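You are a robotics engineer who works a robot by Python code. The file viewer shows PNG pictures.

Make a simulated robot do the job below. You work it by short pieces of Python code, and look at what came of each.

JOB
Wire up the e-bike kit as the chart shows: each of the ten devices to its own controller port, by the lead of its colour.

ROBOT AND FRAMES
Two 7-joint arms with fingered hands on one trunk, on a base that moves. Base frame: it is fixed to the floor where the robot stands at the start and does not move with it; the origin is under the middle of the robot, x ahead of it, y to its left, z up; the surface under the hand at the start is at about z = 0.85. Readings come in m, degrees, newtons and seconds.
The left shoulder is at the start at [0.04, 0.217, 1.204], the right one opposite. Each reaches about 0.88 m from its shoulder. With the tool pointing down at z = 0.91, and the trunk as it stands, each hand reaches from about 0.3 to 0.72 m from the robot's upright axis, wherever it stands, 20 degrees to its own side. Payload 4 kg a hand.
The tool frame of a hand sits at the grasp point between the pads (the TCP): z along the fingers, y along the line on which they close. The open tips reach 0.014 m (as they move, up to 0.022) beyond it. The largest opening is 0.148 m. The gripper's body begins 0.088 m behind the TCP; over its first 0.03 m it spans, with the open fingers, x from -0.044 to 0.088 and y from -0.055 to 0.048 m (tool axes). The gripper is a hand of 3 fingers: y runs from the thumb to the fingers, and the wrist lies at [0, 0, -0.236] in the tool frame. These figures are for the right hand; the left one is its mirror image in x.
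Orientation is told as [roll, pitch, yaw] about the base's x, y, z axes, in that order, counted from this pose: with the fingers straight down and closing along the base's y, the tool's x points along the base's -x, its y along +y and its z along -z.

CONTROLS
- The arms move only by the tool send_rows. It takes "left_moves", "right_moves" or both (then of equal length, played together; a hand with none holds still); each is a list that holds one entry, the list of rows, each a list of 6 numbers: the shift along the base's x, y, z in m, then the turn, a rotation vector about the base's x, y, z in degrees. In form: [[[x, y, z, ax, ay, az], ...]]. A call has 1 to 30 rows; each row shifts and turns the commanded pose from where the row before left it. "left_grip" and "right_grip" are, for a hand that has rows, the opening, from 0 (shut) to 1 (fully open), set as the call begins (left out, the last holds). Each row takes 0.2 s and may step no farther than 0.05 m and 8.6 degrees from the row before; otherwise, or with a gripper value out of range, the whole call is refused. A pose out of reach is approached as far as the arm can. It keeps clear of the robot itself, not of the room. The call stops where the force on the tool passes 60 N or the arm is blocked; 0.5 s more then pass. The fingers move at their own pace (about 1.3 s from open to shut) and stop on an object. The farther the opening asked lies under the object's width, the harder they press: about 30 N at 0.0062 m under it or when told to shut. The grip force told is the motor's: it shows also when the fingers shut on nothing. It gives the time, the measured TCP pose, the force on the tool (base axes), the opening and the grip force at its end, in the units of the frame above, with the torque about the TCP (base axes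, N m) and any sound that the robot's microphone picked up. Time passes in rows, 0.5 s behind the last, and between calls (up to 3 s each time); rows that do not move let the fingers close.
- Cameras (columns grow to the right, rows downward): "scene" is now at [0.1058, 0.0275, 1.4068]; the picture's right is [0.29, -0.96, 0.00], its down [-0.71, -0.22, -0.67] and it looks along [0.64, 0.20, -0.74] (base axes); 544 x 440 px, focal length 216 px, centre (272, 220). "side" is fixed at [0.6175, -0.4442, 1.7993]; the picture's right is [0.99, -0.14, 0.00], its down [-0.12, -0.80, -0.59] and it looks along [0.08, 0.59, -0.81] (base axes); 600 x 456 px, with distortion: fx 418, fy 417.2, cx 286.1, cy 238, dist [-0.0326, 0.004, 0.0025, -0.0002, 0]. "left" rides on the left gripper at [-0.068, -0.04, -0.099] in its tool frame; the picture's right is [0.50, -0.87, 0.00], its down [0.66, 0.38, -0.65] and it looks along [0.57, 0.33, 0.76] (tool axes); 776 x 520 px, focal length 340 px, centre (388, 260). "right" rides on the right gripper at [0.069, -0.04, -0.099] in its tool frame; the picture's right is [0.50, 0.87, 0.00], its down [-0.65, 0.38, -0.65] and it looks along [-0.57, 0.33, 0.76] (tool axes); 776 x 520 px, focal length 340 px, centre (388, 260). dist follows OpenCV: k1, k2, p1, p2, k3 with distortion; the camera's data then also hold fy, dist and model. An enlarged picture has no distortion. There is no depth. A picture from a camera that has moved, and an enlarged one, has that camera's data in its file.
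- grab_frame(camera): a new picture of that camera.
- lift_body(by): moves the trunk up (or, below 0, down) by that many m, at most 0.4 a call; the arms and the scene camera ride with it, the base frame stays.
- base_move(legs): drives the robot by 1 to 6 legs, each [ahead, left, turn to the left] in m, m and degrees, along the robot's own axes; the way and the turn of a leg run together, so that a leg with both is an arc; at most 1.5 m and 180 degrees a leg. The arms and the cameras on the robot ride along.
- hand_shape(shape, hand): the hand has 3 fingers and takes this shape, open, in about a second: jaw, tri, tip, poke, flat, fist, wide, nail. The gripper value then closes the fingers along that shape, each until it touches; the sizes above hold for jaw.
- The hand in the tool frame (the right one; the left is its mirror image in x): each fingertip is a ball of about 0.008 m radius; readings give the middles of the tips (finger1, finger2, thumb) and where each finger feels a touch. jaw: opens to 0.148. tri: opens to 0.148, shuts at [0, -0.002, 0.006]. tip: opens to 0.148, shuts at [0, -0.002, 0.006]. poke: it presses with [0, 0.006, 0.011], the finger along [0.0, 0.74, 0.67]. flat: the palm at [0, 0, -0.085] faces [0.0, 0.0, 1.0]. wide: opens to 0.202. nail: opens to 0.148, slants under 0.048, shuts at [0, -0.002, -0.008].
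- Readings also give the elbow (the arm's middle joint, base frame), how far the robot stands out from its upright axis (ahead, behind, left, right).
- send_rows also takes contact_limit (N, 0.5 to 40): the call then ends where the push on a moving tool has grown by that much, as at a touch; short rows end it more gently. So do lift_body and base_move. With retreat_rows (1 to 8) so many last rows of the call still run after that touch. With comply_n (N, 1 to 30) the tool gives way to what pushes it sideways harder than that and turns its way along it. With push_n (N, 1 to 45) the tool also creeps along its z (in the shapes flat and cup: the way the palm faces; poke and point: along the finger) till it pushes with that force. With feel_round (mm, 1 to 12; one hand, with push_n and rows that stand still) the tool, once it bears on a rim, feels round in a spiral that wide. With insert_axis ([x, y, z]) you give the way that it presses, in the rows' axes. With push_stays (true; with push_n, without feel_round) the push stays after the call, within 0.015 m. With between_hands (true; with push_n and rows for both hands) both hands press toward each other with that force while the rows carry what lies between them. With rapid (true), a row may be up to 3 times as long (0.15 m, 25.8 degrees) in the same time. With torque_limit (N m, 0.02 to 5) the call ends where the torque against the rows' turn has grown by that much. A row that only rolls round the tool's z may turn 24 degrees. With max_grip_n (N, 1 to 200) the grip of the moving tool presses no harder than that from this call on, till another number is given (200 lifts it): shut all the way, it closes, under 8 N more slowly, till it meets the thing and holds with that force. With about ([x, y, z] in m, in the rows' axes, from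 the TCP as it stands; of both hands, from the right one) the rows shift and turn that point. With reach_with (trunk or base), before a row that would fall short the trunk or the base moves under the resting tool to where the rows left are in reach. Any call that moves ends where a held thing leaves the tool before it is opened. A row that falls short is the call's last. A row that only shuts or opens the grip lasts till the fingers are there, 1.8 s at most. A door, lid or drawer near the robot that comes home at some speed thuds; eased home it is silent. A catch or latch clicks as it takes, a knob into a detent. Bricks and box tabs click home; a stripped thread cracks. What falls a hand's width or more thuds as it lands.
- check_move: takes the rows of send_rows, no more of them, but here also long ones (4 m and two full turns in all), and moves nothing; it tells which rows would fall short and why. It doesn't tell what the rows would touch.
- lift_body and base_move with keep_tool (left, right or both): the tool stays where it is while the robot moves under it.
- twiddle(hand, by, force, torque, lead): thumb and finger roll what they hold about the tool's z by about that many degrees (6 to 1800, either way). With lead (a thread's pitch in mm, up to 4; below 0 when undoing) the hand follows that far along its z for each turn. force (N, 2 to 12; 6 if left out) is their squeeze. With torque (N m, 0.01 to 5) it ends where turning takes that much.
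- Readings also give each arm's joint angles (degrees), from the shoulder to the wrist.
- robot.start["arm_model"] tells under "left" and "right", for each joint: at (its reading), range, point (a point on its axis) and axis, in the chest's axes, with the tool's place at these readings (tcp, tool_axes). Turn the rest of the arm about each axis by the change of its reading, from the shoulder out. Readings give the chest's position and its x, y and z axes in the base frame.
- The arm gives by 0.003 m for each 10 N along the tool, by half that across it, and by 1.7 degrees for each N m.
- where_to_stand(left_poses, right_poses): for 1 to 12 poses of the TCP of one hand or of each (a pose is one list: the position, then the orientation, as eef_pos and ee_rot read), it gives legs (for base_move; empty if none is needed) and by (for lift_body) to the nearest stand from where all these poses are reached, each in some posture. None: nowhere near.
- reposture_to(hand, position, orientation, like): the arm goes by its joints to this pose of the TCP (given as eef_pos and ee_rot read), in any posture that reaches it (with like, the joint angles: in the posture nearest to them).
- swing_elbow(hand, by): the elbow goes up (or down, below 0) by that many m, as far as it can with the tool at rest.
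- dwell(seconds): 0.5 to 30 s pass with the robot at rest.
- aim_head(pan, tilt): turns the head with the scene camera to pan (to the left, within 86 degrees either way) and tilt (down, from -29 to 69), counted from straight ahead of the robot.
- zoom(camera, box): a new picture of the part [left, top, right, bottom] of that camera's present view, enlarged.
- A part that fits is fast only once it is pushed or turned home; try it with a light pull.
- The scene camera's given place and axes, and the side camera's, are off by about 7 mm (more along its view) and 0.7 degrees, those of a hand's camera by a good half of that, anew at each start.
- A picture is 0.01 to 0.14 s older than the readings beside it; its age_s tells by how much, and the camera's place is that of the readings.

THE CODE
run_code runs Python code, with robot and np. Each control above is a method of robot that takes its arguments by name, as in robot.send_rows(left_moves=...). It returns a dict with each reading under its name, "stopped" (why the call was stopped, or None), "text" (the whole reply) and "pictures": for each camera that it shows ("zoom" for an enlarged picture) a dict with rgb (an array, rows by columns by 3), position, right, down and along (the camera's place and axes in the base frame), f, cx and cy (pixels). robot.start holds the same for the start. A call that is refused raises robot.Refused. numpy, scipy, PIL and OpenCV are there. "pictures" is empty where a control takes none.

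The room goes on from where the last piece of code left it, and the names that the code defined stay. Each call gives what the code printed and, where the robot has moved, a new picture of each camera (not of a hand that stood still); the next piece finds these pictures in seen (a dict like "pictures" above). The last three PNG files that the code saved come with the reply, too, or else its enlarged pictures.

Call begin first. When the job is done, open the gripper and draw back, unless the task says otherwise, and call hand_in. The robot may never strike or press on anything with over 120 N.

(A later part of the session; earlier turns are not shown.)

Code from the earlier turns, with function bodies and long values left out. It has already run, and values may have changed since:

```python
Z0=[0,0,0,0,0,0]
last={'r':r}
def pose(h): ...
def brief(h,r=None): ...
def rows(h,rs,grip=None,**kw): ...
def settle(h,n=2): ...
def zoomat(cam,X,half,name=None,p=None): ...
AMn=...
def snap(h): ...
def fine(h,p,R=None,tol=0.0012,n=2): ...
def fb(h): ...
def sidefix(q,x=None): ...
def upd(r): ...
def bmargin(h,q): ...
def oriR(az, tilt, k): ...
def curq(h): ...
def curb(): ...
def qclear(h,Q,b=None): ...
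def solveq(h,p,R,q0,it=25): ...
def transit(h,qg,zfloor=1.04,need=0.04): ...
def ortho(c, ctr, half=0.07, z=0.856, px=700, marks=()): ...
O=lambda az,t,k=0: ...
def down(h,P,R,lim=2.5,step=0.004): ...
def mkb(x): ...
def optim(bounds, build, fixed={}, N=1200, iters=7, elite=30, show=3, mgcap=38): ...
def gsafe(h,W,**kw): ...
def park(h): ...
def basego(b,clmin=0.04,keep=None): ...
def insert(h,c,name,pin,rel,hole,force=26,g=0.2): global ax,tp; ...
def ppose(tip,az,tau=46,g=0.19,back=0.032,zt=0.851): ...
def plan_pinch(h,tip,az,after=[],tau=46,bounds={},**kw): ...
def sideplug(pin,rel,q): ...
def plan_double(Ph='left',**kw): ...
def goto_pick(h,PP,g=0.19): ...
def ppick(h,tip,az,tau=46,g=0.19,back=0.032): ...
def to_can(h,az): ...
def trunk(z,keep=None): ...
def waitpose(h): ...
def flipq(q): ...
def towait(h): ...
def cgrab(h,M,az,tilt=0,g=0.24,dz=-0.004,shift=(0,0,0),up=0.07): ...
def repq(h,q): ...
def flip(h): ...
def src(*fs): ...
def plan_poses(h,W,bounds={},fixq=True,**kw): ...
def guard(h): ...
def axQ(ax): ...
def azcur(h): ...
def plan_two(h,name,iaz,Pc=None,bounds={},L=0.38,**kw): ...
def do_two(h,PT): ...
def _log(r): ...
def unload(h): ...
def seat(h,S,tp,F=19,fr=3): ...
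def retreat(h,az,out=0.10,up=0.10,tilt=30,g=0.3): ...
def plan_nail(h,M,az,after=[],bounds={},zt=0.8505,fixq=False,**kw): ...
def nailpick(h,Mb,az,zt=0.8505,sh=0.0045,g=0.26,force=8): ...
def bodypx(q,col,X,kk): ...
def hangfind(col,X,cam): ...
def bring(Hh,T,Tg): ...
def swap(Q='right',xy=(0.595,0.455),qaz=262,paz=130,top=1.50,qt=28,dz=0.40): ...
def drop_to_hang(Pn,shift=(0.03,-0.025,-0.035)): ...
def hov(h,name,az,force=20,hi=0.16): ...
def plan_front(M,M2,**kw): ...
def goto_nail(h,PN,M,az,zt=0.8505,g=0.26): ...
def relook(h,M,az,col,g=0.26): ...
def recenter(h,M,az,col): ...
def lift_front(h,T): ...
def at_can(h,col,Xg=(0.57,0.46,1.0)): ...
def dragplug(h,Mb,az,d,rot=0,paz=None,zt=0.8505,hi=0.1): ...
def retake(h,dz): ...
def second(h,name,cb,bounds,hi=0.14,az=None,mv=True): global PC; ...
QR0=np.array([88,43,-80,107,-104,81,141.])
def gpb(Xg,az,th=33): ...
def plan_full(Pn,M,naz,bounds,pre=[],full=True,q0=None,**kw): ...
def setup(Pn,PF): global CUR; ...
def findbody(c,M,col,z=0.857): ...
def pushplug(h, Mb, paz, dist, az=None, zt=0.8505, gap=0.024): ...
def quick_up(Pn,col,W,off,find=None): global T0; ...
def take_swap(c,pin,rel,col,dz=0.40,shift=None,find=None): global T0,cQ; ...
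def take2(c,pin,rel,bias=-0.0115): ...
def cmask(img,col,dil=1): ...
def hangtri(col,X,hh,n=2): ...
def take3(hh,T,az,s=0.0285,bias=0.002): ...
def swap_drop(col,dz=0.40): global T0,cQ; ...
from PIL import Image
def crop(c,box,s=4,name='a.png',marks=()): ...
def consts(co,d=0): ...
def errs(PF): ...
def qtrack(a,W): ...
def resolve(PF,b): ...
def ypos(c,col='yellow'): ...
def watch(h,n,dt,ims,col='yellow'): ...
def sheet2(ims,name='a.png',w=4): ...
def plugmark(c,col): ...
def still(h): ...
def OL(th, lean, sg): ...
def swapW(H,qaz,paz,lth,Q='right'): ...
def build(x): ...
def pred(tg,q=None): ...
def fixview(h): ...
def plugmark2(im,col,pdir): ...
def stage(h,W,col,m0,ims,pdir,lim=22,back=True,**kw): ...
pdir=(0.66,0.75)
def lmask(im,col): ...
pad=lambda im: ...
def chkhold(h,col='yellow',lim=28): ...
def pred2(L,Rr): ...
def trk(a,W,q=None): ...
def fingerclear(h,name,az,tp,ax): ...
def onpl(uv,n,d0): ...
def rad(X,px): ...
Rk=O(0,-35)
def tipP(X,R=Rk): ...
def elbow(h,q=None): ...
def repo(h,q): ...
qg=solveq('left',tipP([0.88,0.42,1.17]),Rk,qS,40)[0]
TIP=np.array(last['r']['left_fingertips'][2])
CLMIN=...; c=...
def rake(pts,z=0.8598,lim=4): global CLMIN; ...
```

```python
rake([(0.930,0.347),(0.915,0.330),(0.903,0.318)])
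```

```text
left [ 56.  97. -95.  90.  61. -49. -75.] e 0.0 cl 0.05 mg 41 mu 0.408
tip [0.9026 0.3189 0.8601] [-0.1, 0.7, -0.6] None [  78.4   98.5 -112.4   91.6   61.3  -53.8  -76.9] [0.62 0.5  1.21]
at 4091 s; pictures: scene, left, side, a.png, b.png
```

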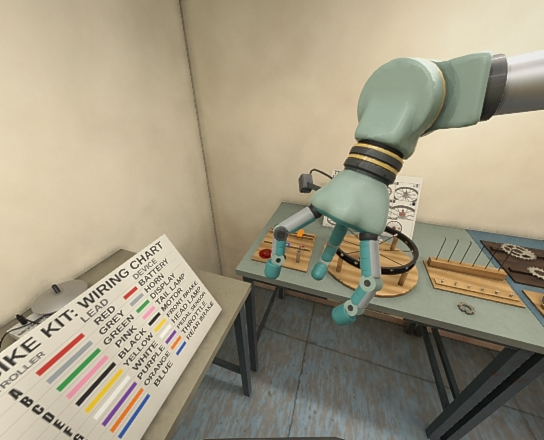

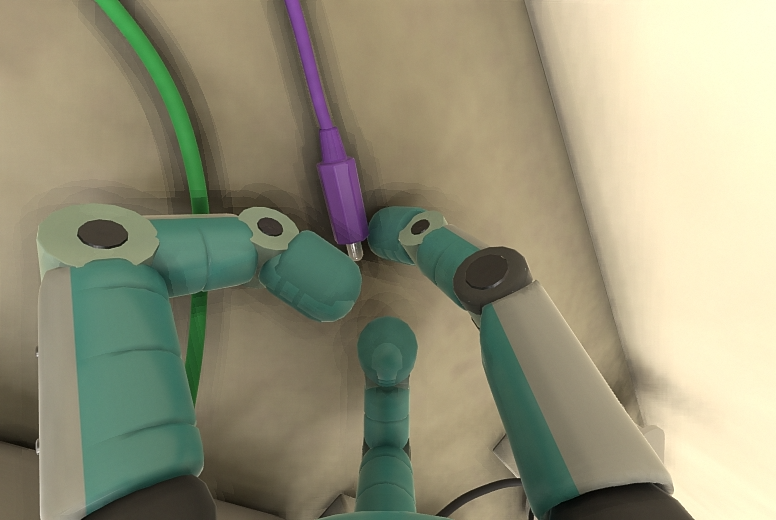

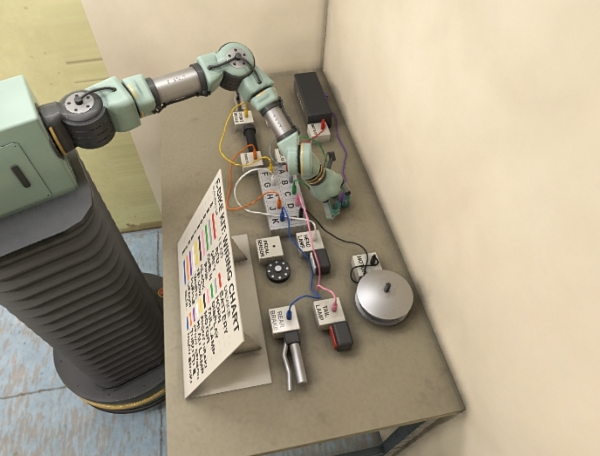

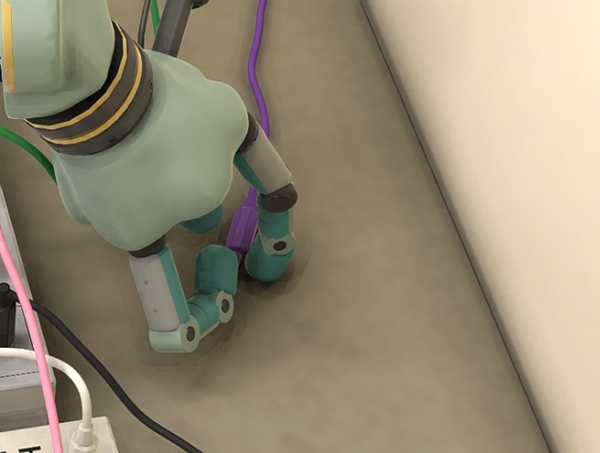

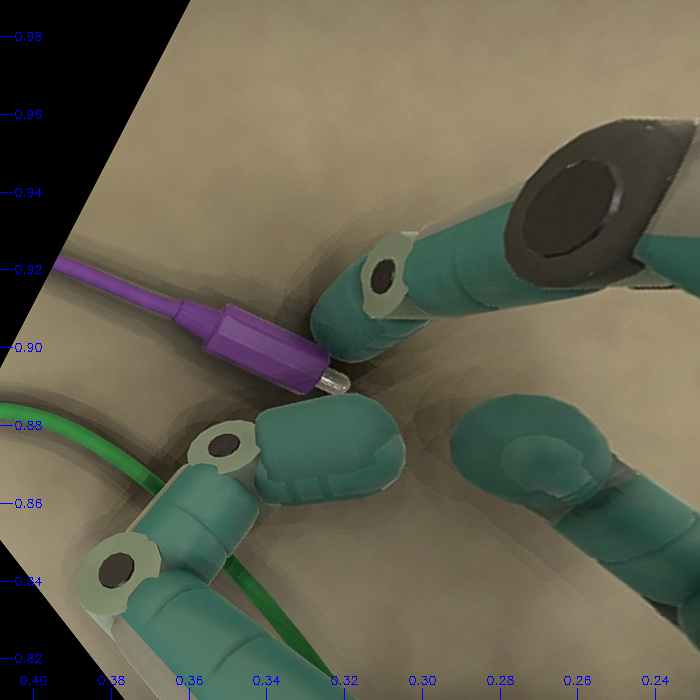

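```python
P,R=pose('left');gsafe('left',[(P+[0.006,-0.004,0.01],R),(P+[0.0,0,0.15],R)],step=0.012,contact_limit=3)
MP=np.array([0.900,0.340]);H=np.array([0.54,0.53,0.985]);b0=curb()
def build(x):
    b=mkb(x);th=x['th'];n=len(b);T=lambda v:np.tile(np.array(v,float),(n,1));Rt=lambda R:np.tile(R,(n,1,1));Rq=oriR(x['qaz'],33,0)
    low=(T([0.88,0.31,1.11]),OL(x['t0'],60,1));B1=np.c_[T(b0[:3]),b[:,3]]
    st=[dict(b=B1*(1-t)+b*t,left=low) for t in (0,0.25,0.5,0.75,1)]
    st+=[dict(b=b,left=(T([0.905,0.34,1.23]),OL((x['t0']+x['t1'])/2,73,1))),dict(b=b,left=(T([0.92,0.37,1.38]),OL(x['t1'],83,1))),dict(b=b,left=(T([0.905,0.40,1.56]),OL(x['t1'],86,1))),dict(b=b,left=(T([0.72,0.47,1.56]),OL((th+x['t1'])/2,85,1))),
        dict(b=b,left=(T(H+[0,0,0.54]),OL(th,82,1)),right=(H+np.c_[np.cos(np.radians(x['qaz'])),np.sin(np.radians(x['qaz'])),0*th]*0.14+[0,0,0.19],Rq)),dict(b=b,right=(T(H+[0,0,0.034]),Rq))]
    Qs=swapW(H-[0,0,0.03],x['qaz'],x['paz'],th)[0];Hs=H-[0,0,0.03]
    Ps=[(Hs+[0,0.09,0.45],Rt(OL(85,64,1))),(Hs+[0,0.16,0.33],Rt(OL(98,42,1))),(Hs+[0,0.12,0.21],Rt(O(128,16))),(Hs+[-0.02,0.04,0.15],oriR(x['paz'],28,0))]
    st+=[dict(b=b,right=(T(a[0]),a[1]),left=(T(p[0]),p[1])) for a,p in zip(Qs,Ps)]
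    return st,0*th
PF=optim(dict(bx=(0,0.1),by=(0.22,0.4),bh=(0,25),bz=(1.32,1.333),t0=(25,50),t1=(45,75),th=(72,85),qaz=(255,285),paz=(140,165)),build,fixed={'left':np.array([100,110,-85,70,125,-85,-90.]),'right':QR0},N=600,iters=7)
errs(PF)
for s in PF['steps']: print(s['b'].round(2),s['qleft'].round(0))
```

```text
left [ 65. 107. -77.  97.  83. -75. -89.] e 0.0 cl 0.061 mg 40 mu 0.409
score 14.3 mg 9 cl 0.055 mu 0.144 err 0.0001 b [0.078 0.283 1.101 1.327] {'bx': 0.0, 'by': 0.28, 'bh': 1.1, 'bz': 1.33, 't0': 48.23, 't1': 75.0, 'th': 72.32, 'qaz': 264.42, 'paz': 144.32}
   left [ 111.  127. -113.  101.   78.  -32.  -74.] [ 91.  73. -95. 129.  98. -71.  41.]
   right [  82.   16.  -71.  107. -123.   90.  159.] [ 123.  -14.  -64.   42. -102.  106.  134.]
[('left', np.float64(0.0), np.float64(0.0), np.float64(0.124), np.float64(20.0))]
[('left', np.float64(0.0), np.float64(0.0), np.float64(0.124), np.float64(24.0))]
[('left', np.float64(0.0), np.float64(0.0), np.float64(0.124), np.float64(23.0))]
[('left', np.float64(0.0), np.float64(0.0), np.float64(0.124), np.float64(17.0))]
[('left', np.float64(0.0), np.float64(0.0), np.float64(0.124), np.float64(12.0))]
[('left', np.float64(0.0), np.float64(0.0), np.float64(0.101), np.float64(28.0))]
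[('left', np.float64(0.0), np.float64(0.0), np.float64(0.087), np.float64(37.0))]
[('left', np.float64(0.0), np.float64(0.0), np.float64(0.101), np.float64(31.0))]
[('left', np.float64(0.0), np.float64(0.0), np.float64(0.202), np.float64(33.0))]
[('left', np.float64(0.0), np.float64(0.0), np.float64(0.104), np.float64(11.0)), ('right', np.float64(0.0), np.float64(0.0), np.float64(0.102), np.float64(13.0))]
[('right', np.float64(0.0), np.float64(0.0), np.float64(0.055), np.float64(18.0))]
[('left', np.float64(0.0), np.float64(0.0), np.float64(0.084), np.float64(9.0)), ('right', np.float64(0.0), np.float64(0.0), np.float64(0.07), np.float64(18.0))]
[('left', np.float64(0.0), np.float64(0.0), np.float64(0.082), np.float64(16.0)), ('right', np.float64(0.0), np.float64(0.0), np.float64(0.139), np.float64(21.0))]
[('left', np.float64(0.0), np.float64(0.0), np.float64(0.103), np.float64(34.0)), ('right', np.float64(0.0), np.float64(0.0), np.float64(0.158), np.float64(23.0))]
[('left', np.float64(0.0), np.float64(0.0), np.float64(0.096), np.float64(15.0)), ('right', np.float64(0.0), np.float64(0.0), np.float64(0.089), np.float64(9.0))]
[  0.08   0.3  -68.2    1.33] [ 111.  127. -113.  101.   78.  -32.  -74.]
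[  0.08   0.3  -50.87   1.33] [ 106.   97. -123.   98.   55.  -20.  -45.]
[  0.08   0.29 -33.55   1.33] [ 100.   67. -124.   88.   40.  -13.  -24.]
[  0.08   0.29 -16.22   1.33] [  99.   37. -130.   72.   49.   -1.  -28.]
[0.08 0.28 1.1  1.33] [  94.    7. -135.   43.   14.   19.    7.]
[0.08 0.28 1.1  1.33] [  99.   16. -119.   58.   23.   -8.    6.]
[0.08 0.28 1.1  1.33] [ 106.   17. -110.   61.   35.  -28.    3.]
[0.08 0.28 1.1  1.33] [ 122.   14. -116.   47.   87.  -22.  -42.]
[0.08 0.28 1.1  1.33] [ 137.   45. -110.  102.   64.  -45.   -7.]
[0.08 0.28 1.1  1.33] [143.  70. -95. 133.  87. -67. -10.]
[0.08 0.28 1.1  1.33] [143.  70. -95. 133.  87. -67. -10.]
[0.08 0.28 1.1  1.33] [132.  79. -92. 135.  97. -85.  -9.]
[0.08 0.28 1.1  1.33] [120.  80. -95. 128. 106. -99.  -4.]
[0.08 0.28 1.1  1.33] [104.  71. -97. 107. 130. -96.  12.]
[0.08 0.28 1.1  1.33] [ 91.  73. -95. 129.  98. -71.  41.]
at 4098 s; pictures: scene, left, side
```

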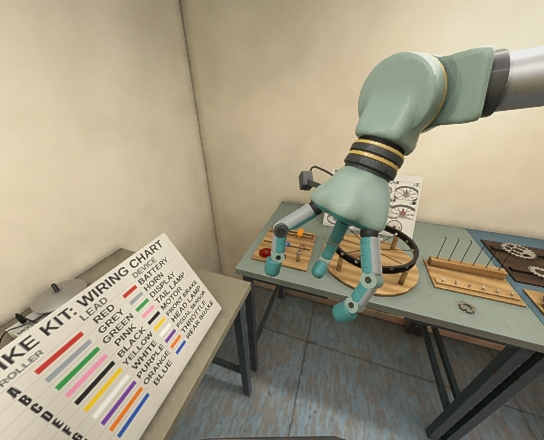

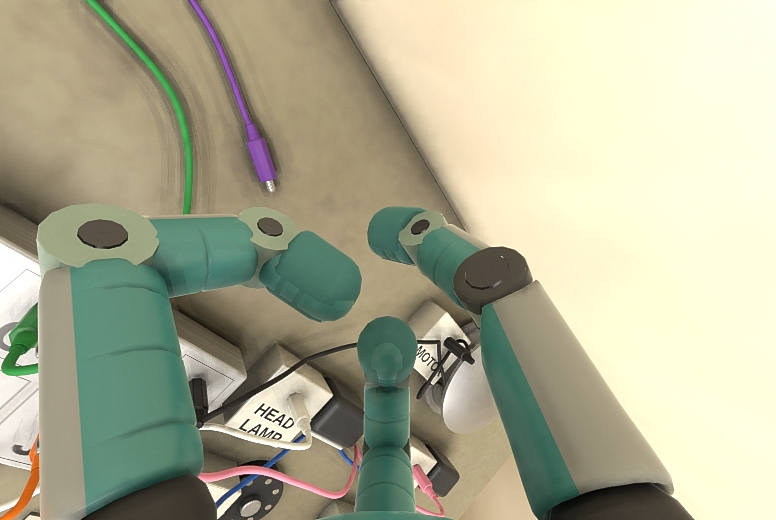

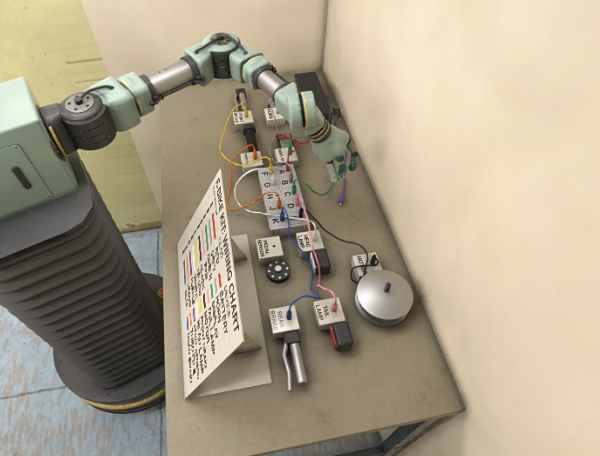

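```python
b0=curb();rg0=AMn['left']['rg'].copy()
def build(x):
    b=mkb(x);th=x['th'];n=len(b);T=lambda v:np.tile(np.array(v,float),(n,1));Rt=lambda R:np.tile(R,(n,1,1));Rq=oriR(x['qaz'],33,0);Hh=np.c_[x['hx'],x['hy'],0*th+1.0]
    low=(T([0.885,0.32,0.98]),OL(x['t0'],32,1));B0=T(b0);B1=np.c_[b[:,:3],B0[:,3]]
    st=[dict(b=B0*(1-t)+B1*t,left=low) for t in (0,0.33,0.66,1)]
    st+=[dict(b=B1,left=(T([0.895,0.33,1.10]),OL((x['t0']+x['t1'])/2,55,1))),dict(b=b,left=(T([0.895,0.33,1.21]),OL((x['t0']+x['t1'])/2,55,1))),dict(b=b,left=(T([0.92,0.37,1.36]),OL(x['t1'],76,1))),dict(b=b,left=(T([0.905,0.40,1.56]),OL(x['t1'],80,1))),
        dict(b=b,left=(Hh+[0,0,0.54],OL(th,80,1)),right=(Hh+np.c_[np.cos(np.radians(x['qaz'])),np.sin(np.radians(x['qaz'])),0*th]*0.12+[0,0,0.19],Rq)),dict(b=b,right=(Hh+[0,0,0.034],Rq))]
    return st,0*th
AMn['left']['rg'][5,1]=0
try: PF=optim(dict(bx=(0,0.1),by=(0.2,0.55),bh=(-30,15),bz=(1.32,1.333),t0=(5,50),t1=(35,85),th=(60,100),qaz=(235,285),hx=(0.56,0.72),hy=(0.38,0.55)),build,fixed={'left':np.array([70,95,-80,60,115,-85,-100.]),'right':QR0},N=700,iters=8)
finally: AMn['left']['rg'][:]=rg0
errs(PF)
for s in PF['steps']: print(s['b'].round(2),s['qleft'].round(0))
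```

```text
score 27.7 mg 22 cl 0.036 mu 0.168 err 0.0000 b [  0.075   0.364 -16.523   1.324] {'bx': 0.0, 'by': 0.36, 'bh': -16.52, 'bz': 1.32, 't0': 49.84, 't1': 77.1, 'th': 63.51, 'qaz': 241.43, 'hx': 0.67, 'hy': 0.38}
   left [ 70. 112. -88.  89. 107. -48. -71.] [ 104.   43.  -53.  118.   84. -105.   -1.]
   right [  90.   18.  -78.   90. -110.   82.  150.] [  75.   -1.  -82.   65. -118.   69.  146.]
[('left', np.float64(0.0), np.float64(0.0), np.float64(0.117), np.float64(35.0))]
[('left', np.float64(0.0), np.float64(0.0), np.float64(0.117), np.float64(60.0))]
[('left', np.float64(0.0), np.float64(0.0), np.float64(0.117), np.float64(56.0))]
[('left', np.float64(0.0), np.float64(0.0), np.float64(0.117), np.float64(22.0))]
[('left', np.float64(0.0), np.float64(0.0), np.float64(0.113), np.float64(53.0))]
[('left', np.float64(0.0), np.float64(0.0), np.float64(0.113), np.float64(52.0))]
[('left', np.float64(0.0), np.float64(0.0), np.float64(0.088), np.float64(54.0))]
[('left', np.float64(0.0), np.float64(0.0), np.float64(0.102), np.float64(51.0))]
[('left', np.float64(0.0), np.float64(0.0), np.float64(0.12), np.float64(26.0)), ('right', np.float64(0.0), np.float64(0.0), np.float64(0.072), np.float64(22.0))]
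[('right', np.float64(0.0), np.float64(0.0), np.float64(0.036), np.float64(22.0))]
[  0.08   0.3  -68.2    1.22] [ 70. 112. -88.  89. 107. -48. -71.]
[  0.08   0.32 -51.15   1.22] [ 65.  83. -69.  84.  98. -65. -59.]
[  0.08   0.34 -34.09   1.22] [ 72.  52. -64.  68.  93. -77. -60.]
[  0.07   0.36 -16.52   1.22] [ 80.  15. -62.  34.  90. -75. -78.]
[  0.07   0.36 -16.52   1.22] [ 80.  30. -65.  70.  66. -66. -41.]
[  0.07   0.36 -16.52   1.32] [ 79.  29. -64.  70.  66. -66. -41.]
[  0.07   0.36 -16.52   1.32] [ 85.  31. -62.  76.  43. -68. -21.]
[  0.07   0.36 -16.52   1.32] [104.  28. -58.  63.  58. -74. -35.]
[  0.07   0.36 -16.52   1.32] [ 104.   43.  -53.  118.   84. -105.   -1.]
[  0.07   0.36 -16.52   1.32] [ 104.   43.  -53.  118.   84. -105.   -1.]
at 4098 s; pictures: none, as the robot has not moved
```

```python
upd(robot.hand_shape(shape='nail',hand='left'));rows('left',[Z0]*4,grip=0.26)
gsafe('left',[(np.r_[MP-[0.005,0],1.0],O(-15,-8)),(np.r_[MP,0.96],O(-22,0))],step=0.012,contact_limit=2.5)
Mb,aa=recenter('left',MP,-22,'purple');print(curq('left'),elbow('left'),curb())
```

```text
left [  75.   89.  -80.   50.  126. -104. -141.] e 0.0 cl 0.022 mg 31 mu 0.397
left [  63.   87.  -84.   48.  129.  -88. -149.] e 0.0 cl 0.024 mg 23 mu 0.395
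body [0.8996 0.3411] axis az 65.7 len 0.0343 wid 0.0124
[  71.2   89.1  -90.9   52.6  127.7  -88.1 -146.2] [0.6421 0.447  1.205 ] [  0.0759   0.3038 -68.2      1.2147]
at 4109 s; pictures: scene, left, side, a.png
```

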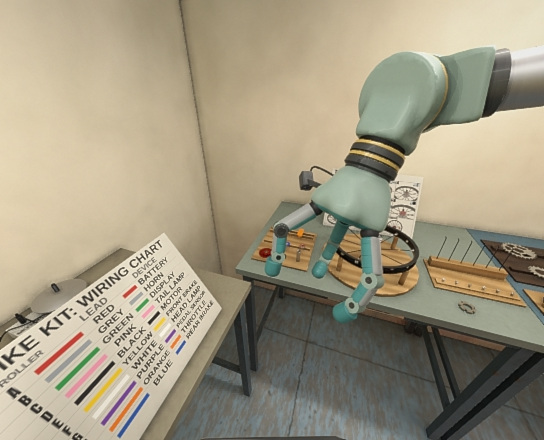

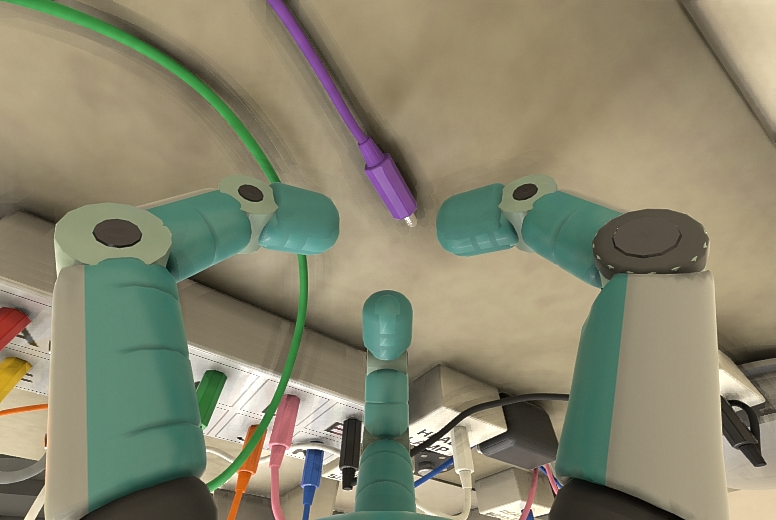

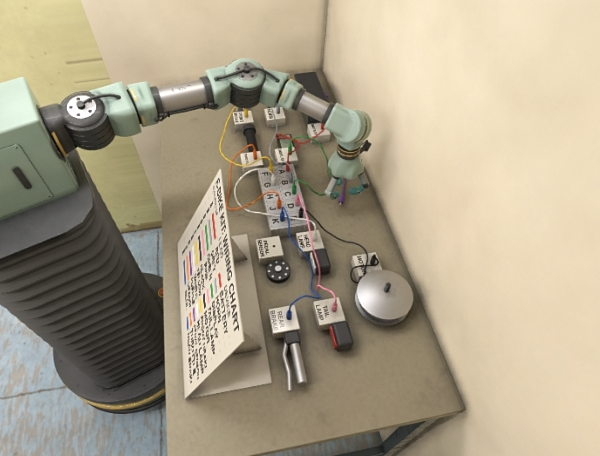

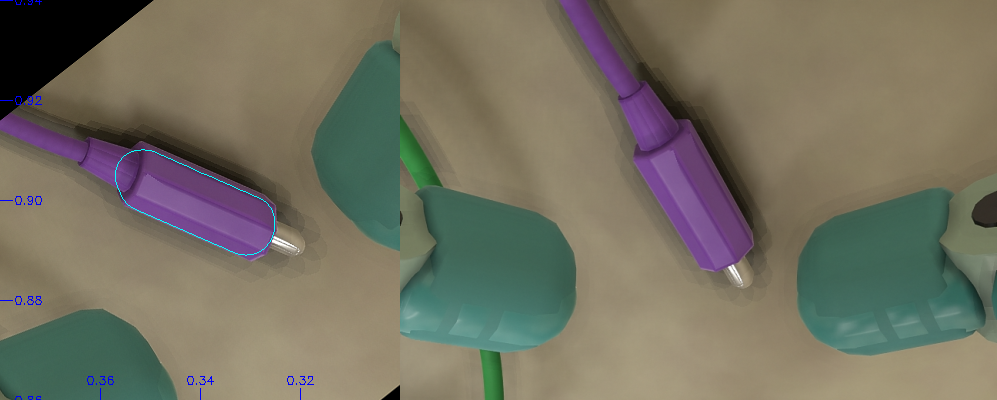

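```python
ok=nailpick('left',np.array([0.8996,0.3408]),-24,force=5);print(ok,curq('left'))
im=fixview('left');m0=plugmark2(im,'purple',pdir);ims=[im[:,128:648]];print(m0);Image.fromarray(np.hstack([im,np.repeat(lmask(im,'purple')[...,None]*255,3,2)])).save('b.png')
```

```text
left [  64.   87.  -86.   49.  130.  -86. -152.] e 0.0 cl 0.025 mg 20 mu 0.396
left t 4115.3 pos [0.8972, 0.3409, 0.8534] rot [0.2, 0.3, 65.9] F [-0.1, 0.1, -0.9] gap 0.0387 gf 0.0 stop None
left t 4117.9 pos [0.8974, 0.3431, 0.8494] rot [0.1, 0.2, 66.0] F [0.2, -0.4, 4.4] gap 0.0385 gf 0.1 stop None
  gap 0.0171 gf 5.5 F [-0.3, 0.1, 1.9] tips [[-0.0111, 0.0074, -0.01], [0.0103, 0.007, -0.0105], [0.0001, -0.0179, -0.0092]] touch [[-0.011, 0.0014, -0.0087], [0.0105, 0.0007, -0.0086], [0.0001, -0.0147, -0.0057]]
  gap 0.0165 gf 5.1 F [0.2, 0.1, 0.0] tips [[-0.0111, 0.0074, -0.01], [0.0103, 0.007, -0.0105], [0.0001, -0.0179, -0.0092]] touch [[-0.0112, 0.0006, -0.0091], [0.0102, 0.0012, -0.0087], [0.0004, -0.0111, -0.0083]]
True [  66.6   87.9  -91.7   50.7  130.2  -83.2 -151.9]
[681.15   106.6928]
at 4122 s; pictures: scene, left, side, a.png, b.png
```

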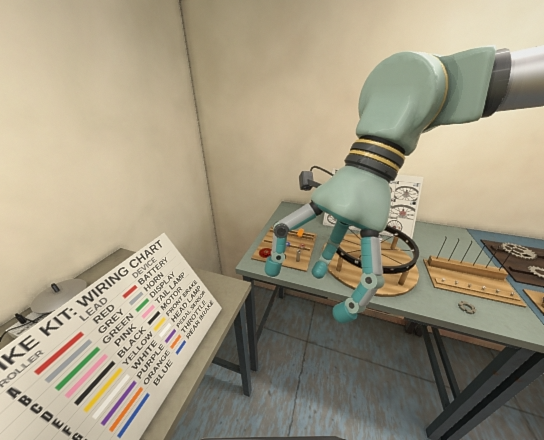

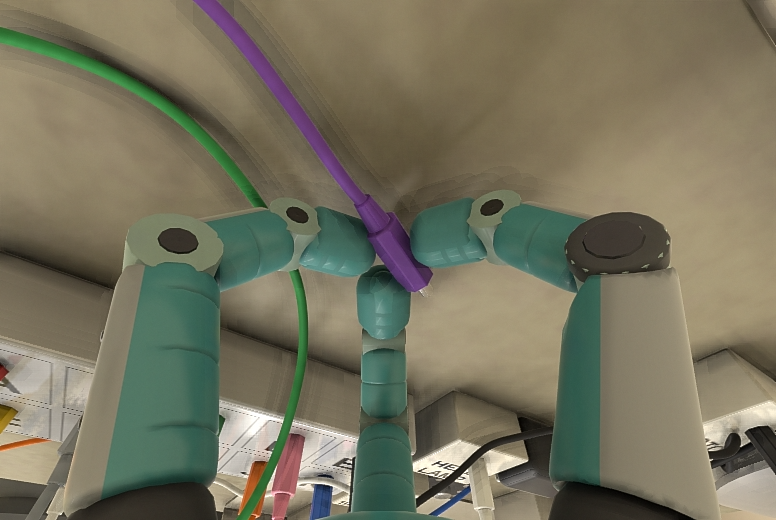

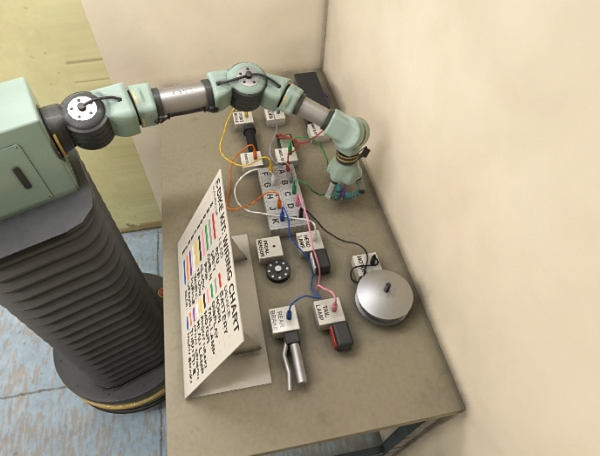

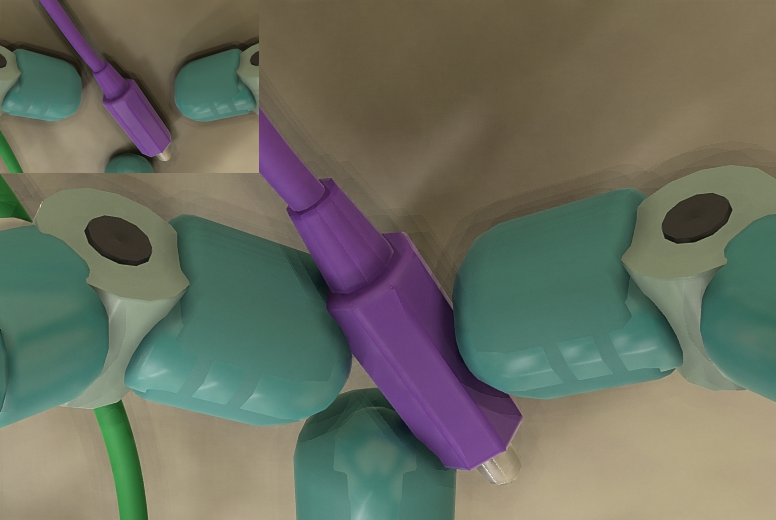

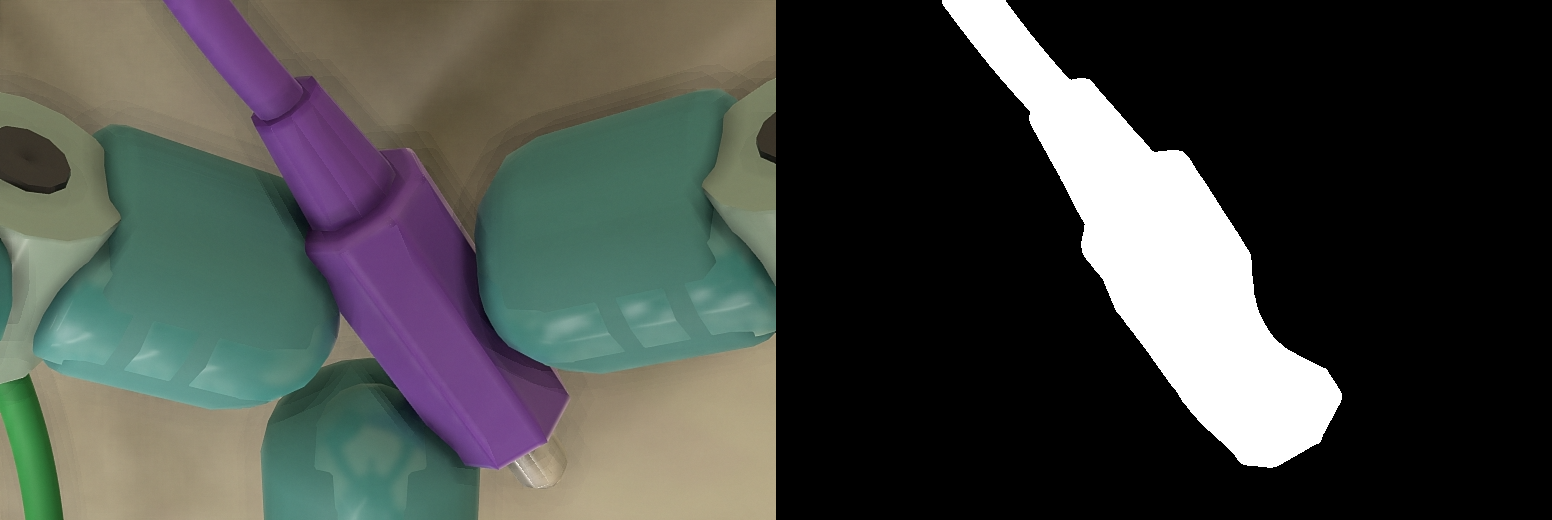

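```python
WA=[(np.array([0.895,0.33,0.92]),OL(0,12,1)),(np.array([0.888,0.32,0.97]),OL(25,25,1)),(np.array([0.883,0.32,0.985]),OL(45,33,1))]
pred({'left':WA})
ok=stage('left',WA,'purple',m0,ims,pdir,lim=22,step=0.01,astep=4);print(ok,curq('left'))
if ok:
    basego(PF['steps'][3]['b'],keep='left');print(chkhold('left','purple'),curq('left'),pose('left')[0])
sheet2(ims,'a.png',3)
```

```text
left [ 76. 113. -90.  88. 111. -51. -79.] e 0.0 cl 0.035 mg 24 mu 0.398
4123.5 [0.895 0.331 0.921] gap 0.0165 gf 5.6 d [-0.5 -0.7] [[-0.0108, 0.0007, -0.0083], [0.0104, 0.0012, -0.0088], [-0.0005, -0.0119, -0.0078]]
4125.7 [0.889 0.318 0.971] gap 0.0165 gf 4.9 d [-1.6 -1.5] [[-0.0104, 0.0013, -0.0089], [0.0101, 0.001, -0.0092], [0.0008, -0.0126, -0.0086]]
4127.4 [0.883 0.321 0.984] gap 0.0163 gf 5.4 d [-2.2 -1.5] [[-0.0103, 0.0011, -0.0087], [0.0102, 0.0005, -0.0092], [0.0004, -0.0123, -0.0081]]
True [ 61.8 113.2 -85.4  90.1 113.2 -41.4 -81.4]
base path rt 0.1 22
base [  0.0803   0.3611 -16.9      1.2269] None
4136.8 gap 0.0162 gf 4.9 d [-2.9  2.8] [[-0.0095, -0.0004, -0.009], [0.01, 0.0015, -0.0095], [-0.0003, -0.0123, -0.0087]]
True [ 79.8  18.3 -66.7  37.8  95.2 -72.5 -82.6] [0.8847 0.3183 0.985 ]
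at 4137 s; pictures: scene, right, left, side, a.png
```

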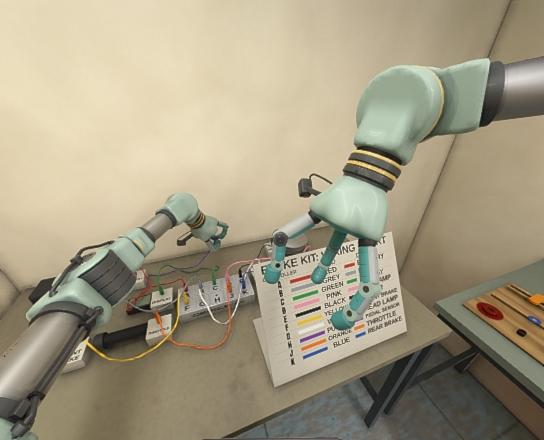

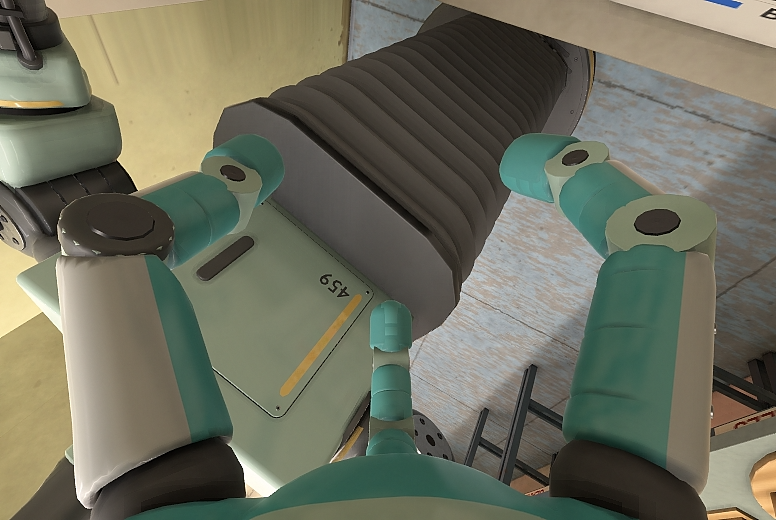

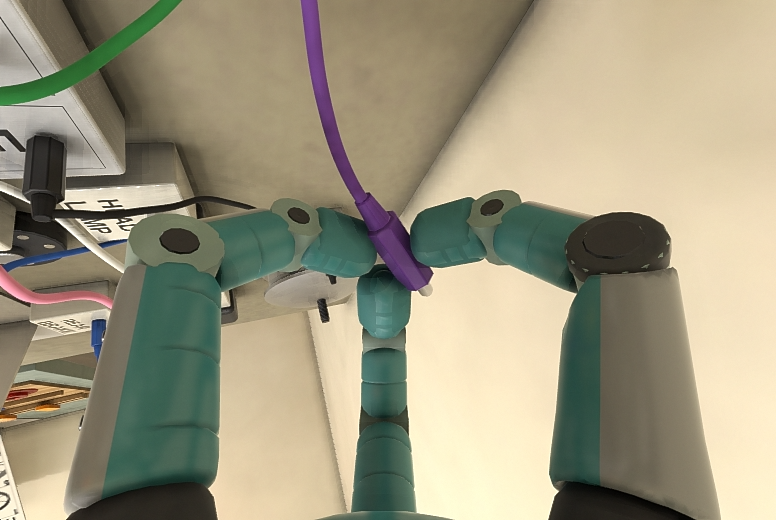

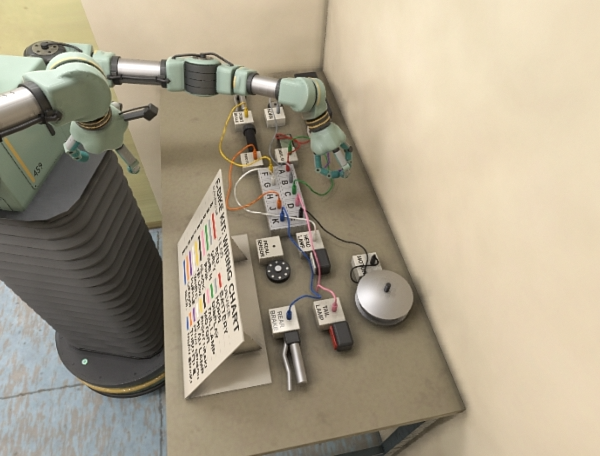

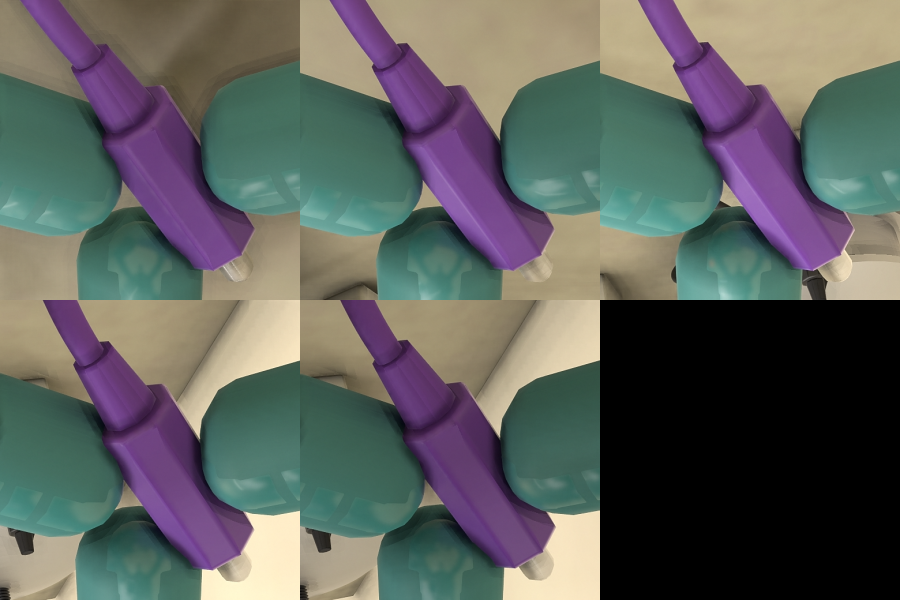

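```python
qaz=245.
qr,e=solveq('right',np.array([0.58,0.14,1.27]),O(qaz,38),PF['steps'][-2]['qright'],40);print(qr,e,qclear('right',qr[None])[0],bmargin('right',qr[None]))
transit('right',qr,zfloor=1.2)
print(last['r']['right_shape']);rows('right',[Z0]*3,grip=0.42);print(chkhold('left','purple'),curq('right'),pose('right')[0])
```

```text
[110.2586  33.1266 -81.0707  81.2826 -85.2643  93.8333 124.1253] 3.4880904620167396e-09 [0.1406] [47.8747]
transit score 0.084 [[110.0, 33.0, -81.0, 81.0, -85.0, 94.0, 124.0]]
jaw
4142.3 gap 0.0162 gf 4.8 d [-3.   2.7] [[-0.0101, 0.0001, -0.0086], [0.01, 0.0011, -0.0082], [0.0001, -0.0125, -0.0082]]
True [111.5  33.4 -82.1  80.7 -84.3  94.1 123. ] [0.5805 0.1388 1.2703]
at 4142 s; pictures: scene, right, side, 3491_zoom.png
```

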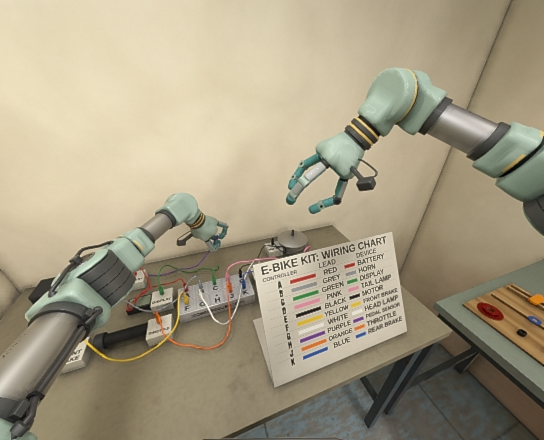

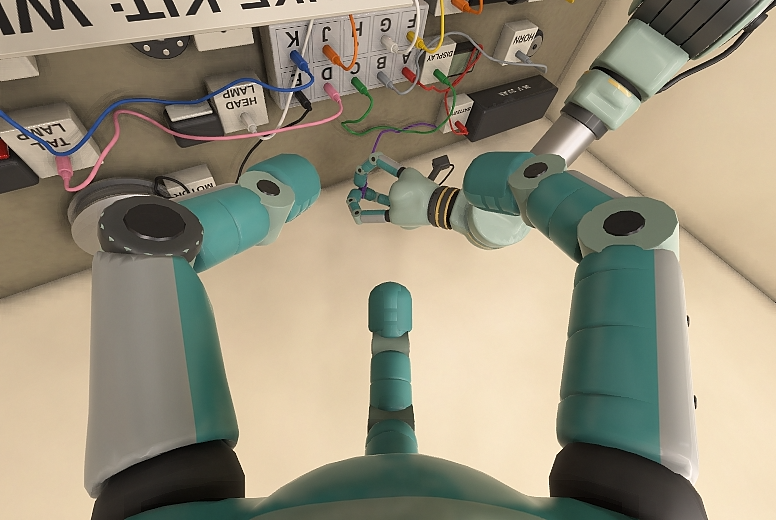

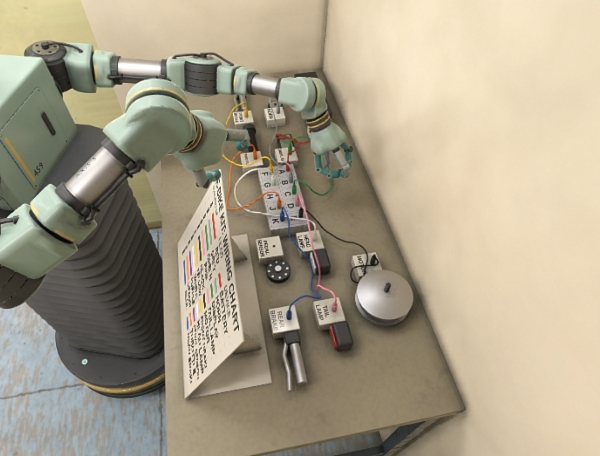

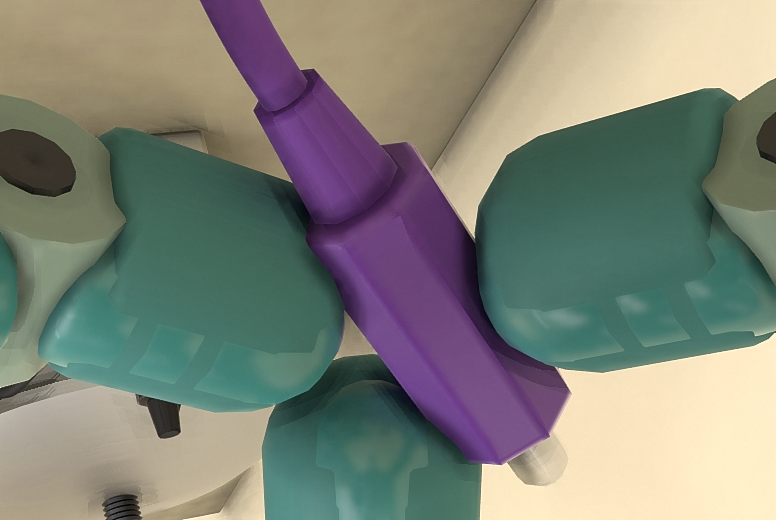

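```python
WB1=[(np.array([0.905,0.37,1.06]),OL(48,50,1)),(np.array([0.92,0.43,1.13]),OL(54,62,1))]
qtrack('left',WB1)
ok=stage('left',WB1,'purple',m0,ims,pdir,lim=22,step=0.012,astep=4);print(ok,curq('left'))
if ok:
    trunk(1.333);print(chkhold('left','purple'),pose('left')[0],pose('right')[0])
q=zoomat('side',np.array([0.92,0.62,0.9]),75,'a.png')
```

```text
[0.895 0.344 1.023] [ 77.  27. -63.  51.  92. -67. -79.] 0.0 39
[0.905 0.37  1.06 ] [ 75.  33. -59.  59.  89. -62. -79.] 0.0 47
[0.913 0.4   1.095] [ 74.  38. -56.  65.  86. -58. -77.] 0.0 53
[0.92 0.43 1.13] [ 73.  42. -53.  68.  82. -54. -76.] 0.0 56
4144.9 [0.902 0.372 1.061] gap 0.0162 gf 5.2 d [-2.3  3.1] [[-0.0101, 0.0002, -0.0087], [0.0101, 0.0015, -0.0086], [0.0006, -0.0118, -0.0081]]
4147.2 [0.921 0.432 1.127] gap 0.0162 gf 4.6 d [-2.2  3.3] [[-0.0103, 0.0005, -0.0088], [0.0099, 0.001, -0.0087], [0.0004, -0.012, -0.007]]
True [ 75.5  42.1 -57.   68.3  82.9 -52.4 -74.5]
trunk [0.0844, 0.3624, 1.3345] None
4149.1 gap 0.0162 gf 4.5 d [-1.9  2.4] [[-0.0095, -0.0002, -0.0091], [0.0096, 0.0011, -0.0088], [-0.0003, -0.0125, -0.0079]]
True [0.9203 0.4325 1.231 ] [0.5806 0.1397 1.3741]
at 4149 s; pictures: scene, right, left, side, a.png
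```

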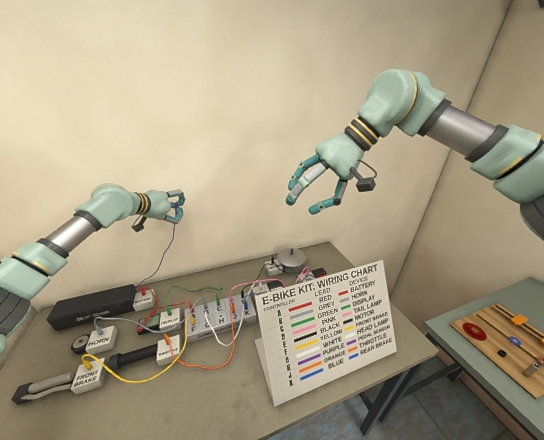

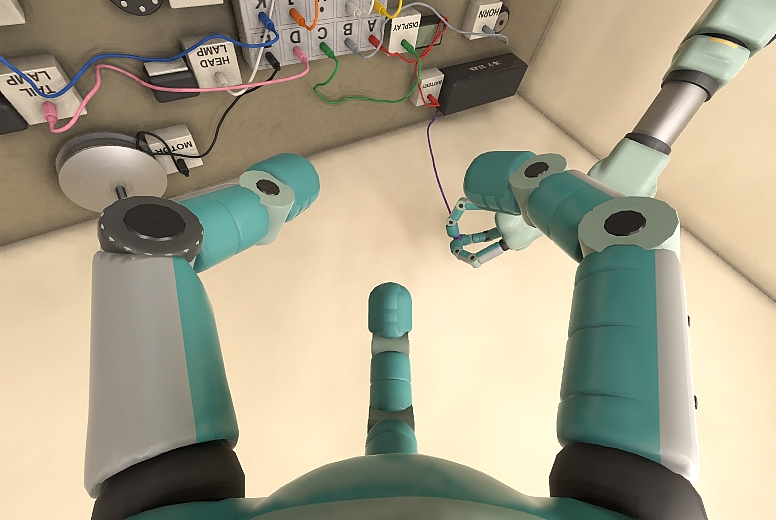

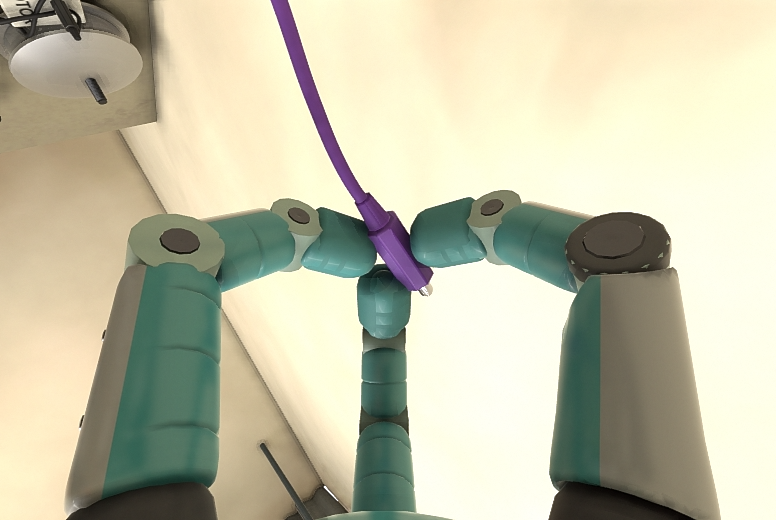

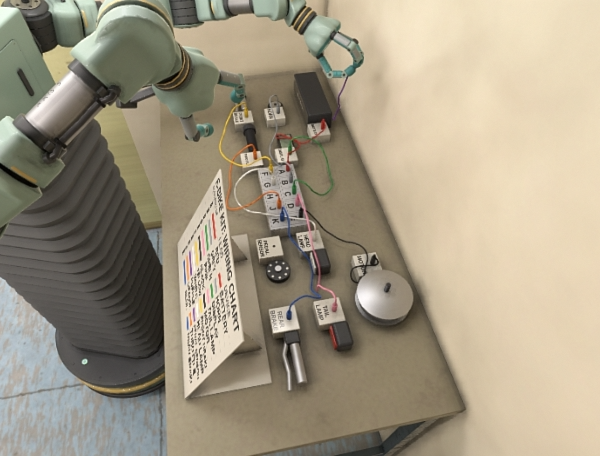

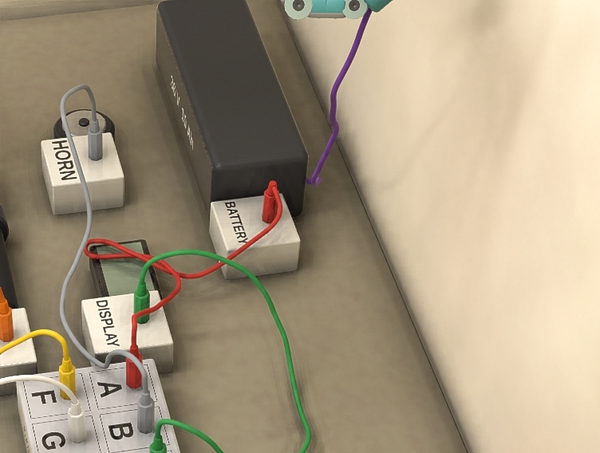

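```python
WB2=[(np.array([0.94,0.47,1.31]),OL(62,73,1)),(np.array([0.945,0.48,1.385]),OL(68,80,1)),(np.array([0.94,0.48,1.47]),OL(72,82,1)),(np.array([0.92,0.47,1.57]),OL(75,82,1))]
pred({'left':WB2})
ok=stage('left',WB2,'purple',m0,ims,pdir,lim=22,step=0.010,astep=4);print(ok,curq('left'))
upd(robot.dwell(seconds=0.6))
qs=sidefix(zoomat('side',np.array([0.92,0.5,1.0]),60,'a.png'));sheet2(ims[-6:],'b.png',3)
```

```text
left [100.  35. -50.  65.  61. -70. -47.] e 0.0 cl 0.057 mg 53 mu 0.357
4152.1 [0.941 0.471 1.314] gap 0.0162 gf 5.3 d [-2.   2.6] [[-0.0096, 0.0003, -0.0092], [0.0108, 0.001, -0.0089], [0.0006, -0.0116, -0.0073]]
4154.7 [0.945 0.478 1.384] gap 0.0162 gf 5.1 d [-1.9  3.4] [[-0.0096, 0.0008, -0.0086], [0.0103, -0.0004, -0.0092], [-0.0005, -0.0119, -0.0078]]
4157.1 [0.938 0.48  1.469] gap 0.0162 gf 4.4 d [-2.1  3.1] [[-0.0101, 0.0008, -0.0095], [0.0093, 0.0005, -0.0085], [0.0001, -0.0122, -0.0089]]
4159.9 [0.92  0.47  1.572] gap 0.0162 gf 5.0 d [-3.   3.9] [[-0.0092, 0.0011, -0.0088], [0.0106, 0.0002, -0.0089], [0.0003, -0.0118, -0.0078]]
True [101.1  34.7 -50.2  64.9  60.6 -69.5 -46.6]
at 4161 s; pictures: scene, left, side, a.png, b.png
```

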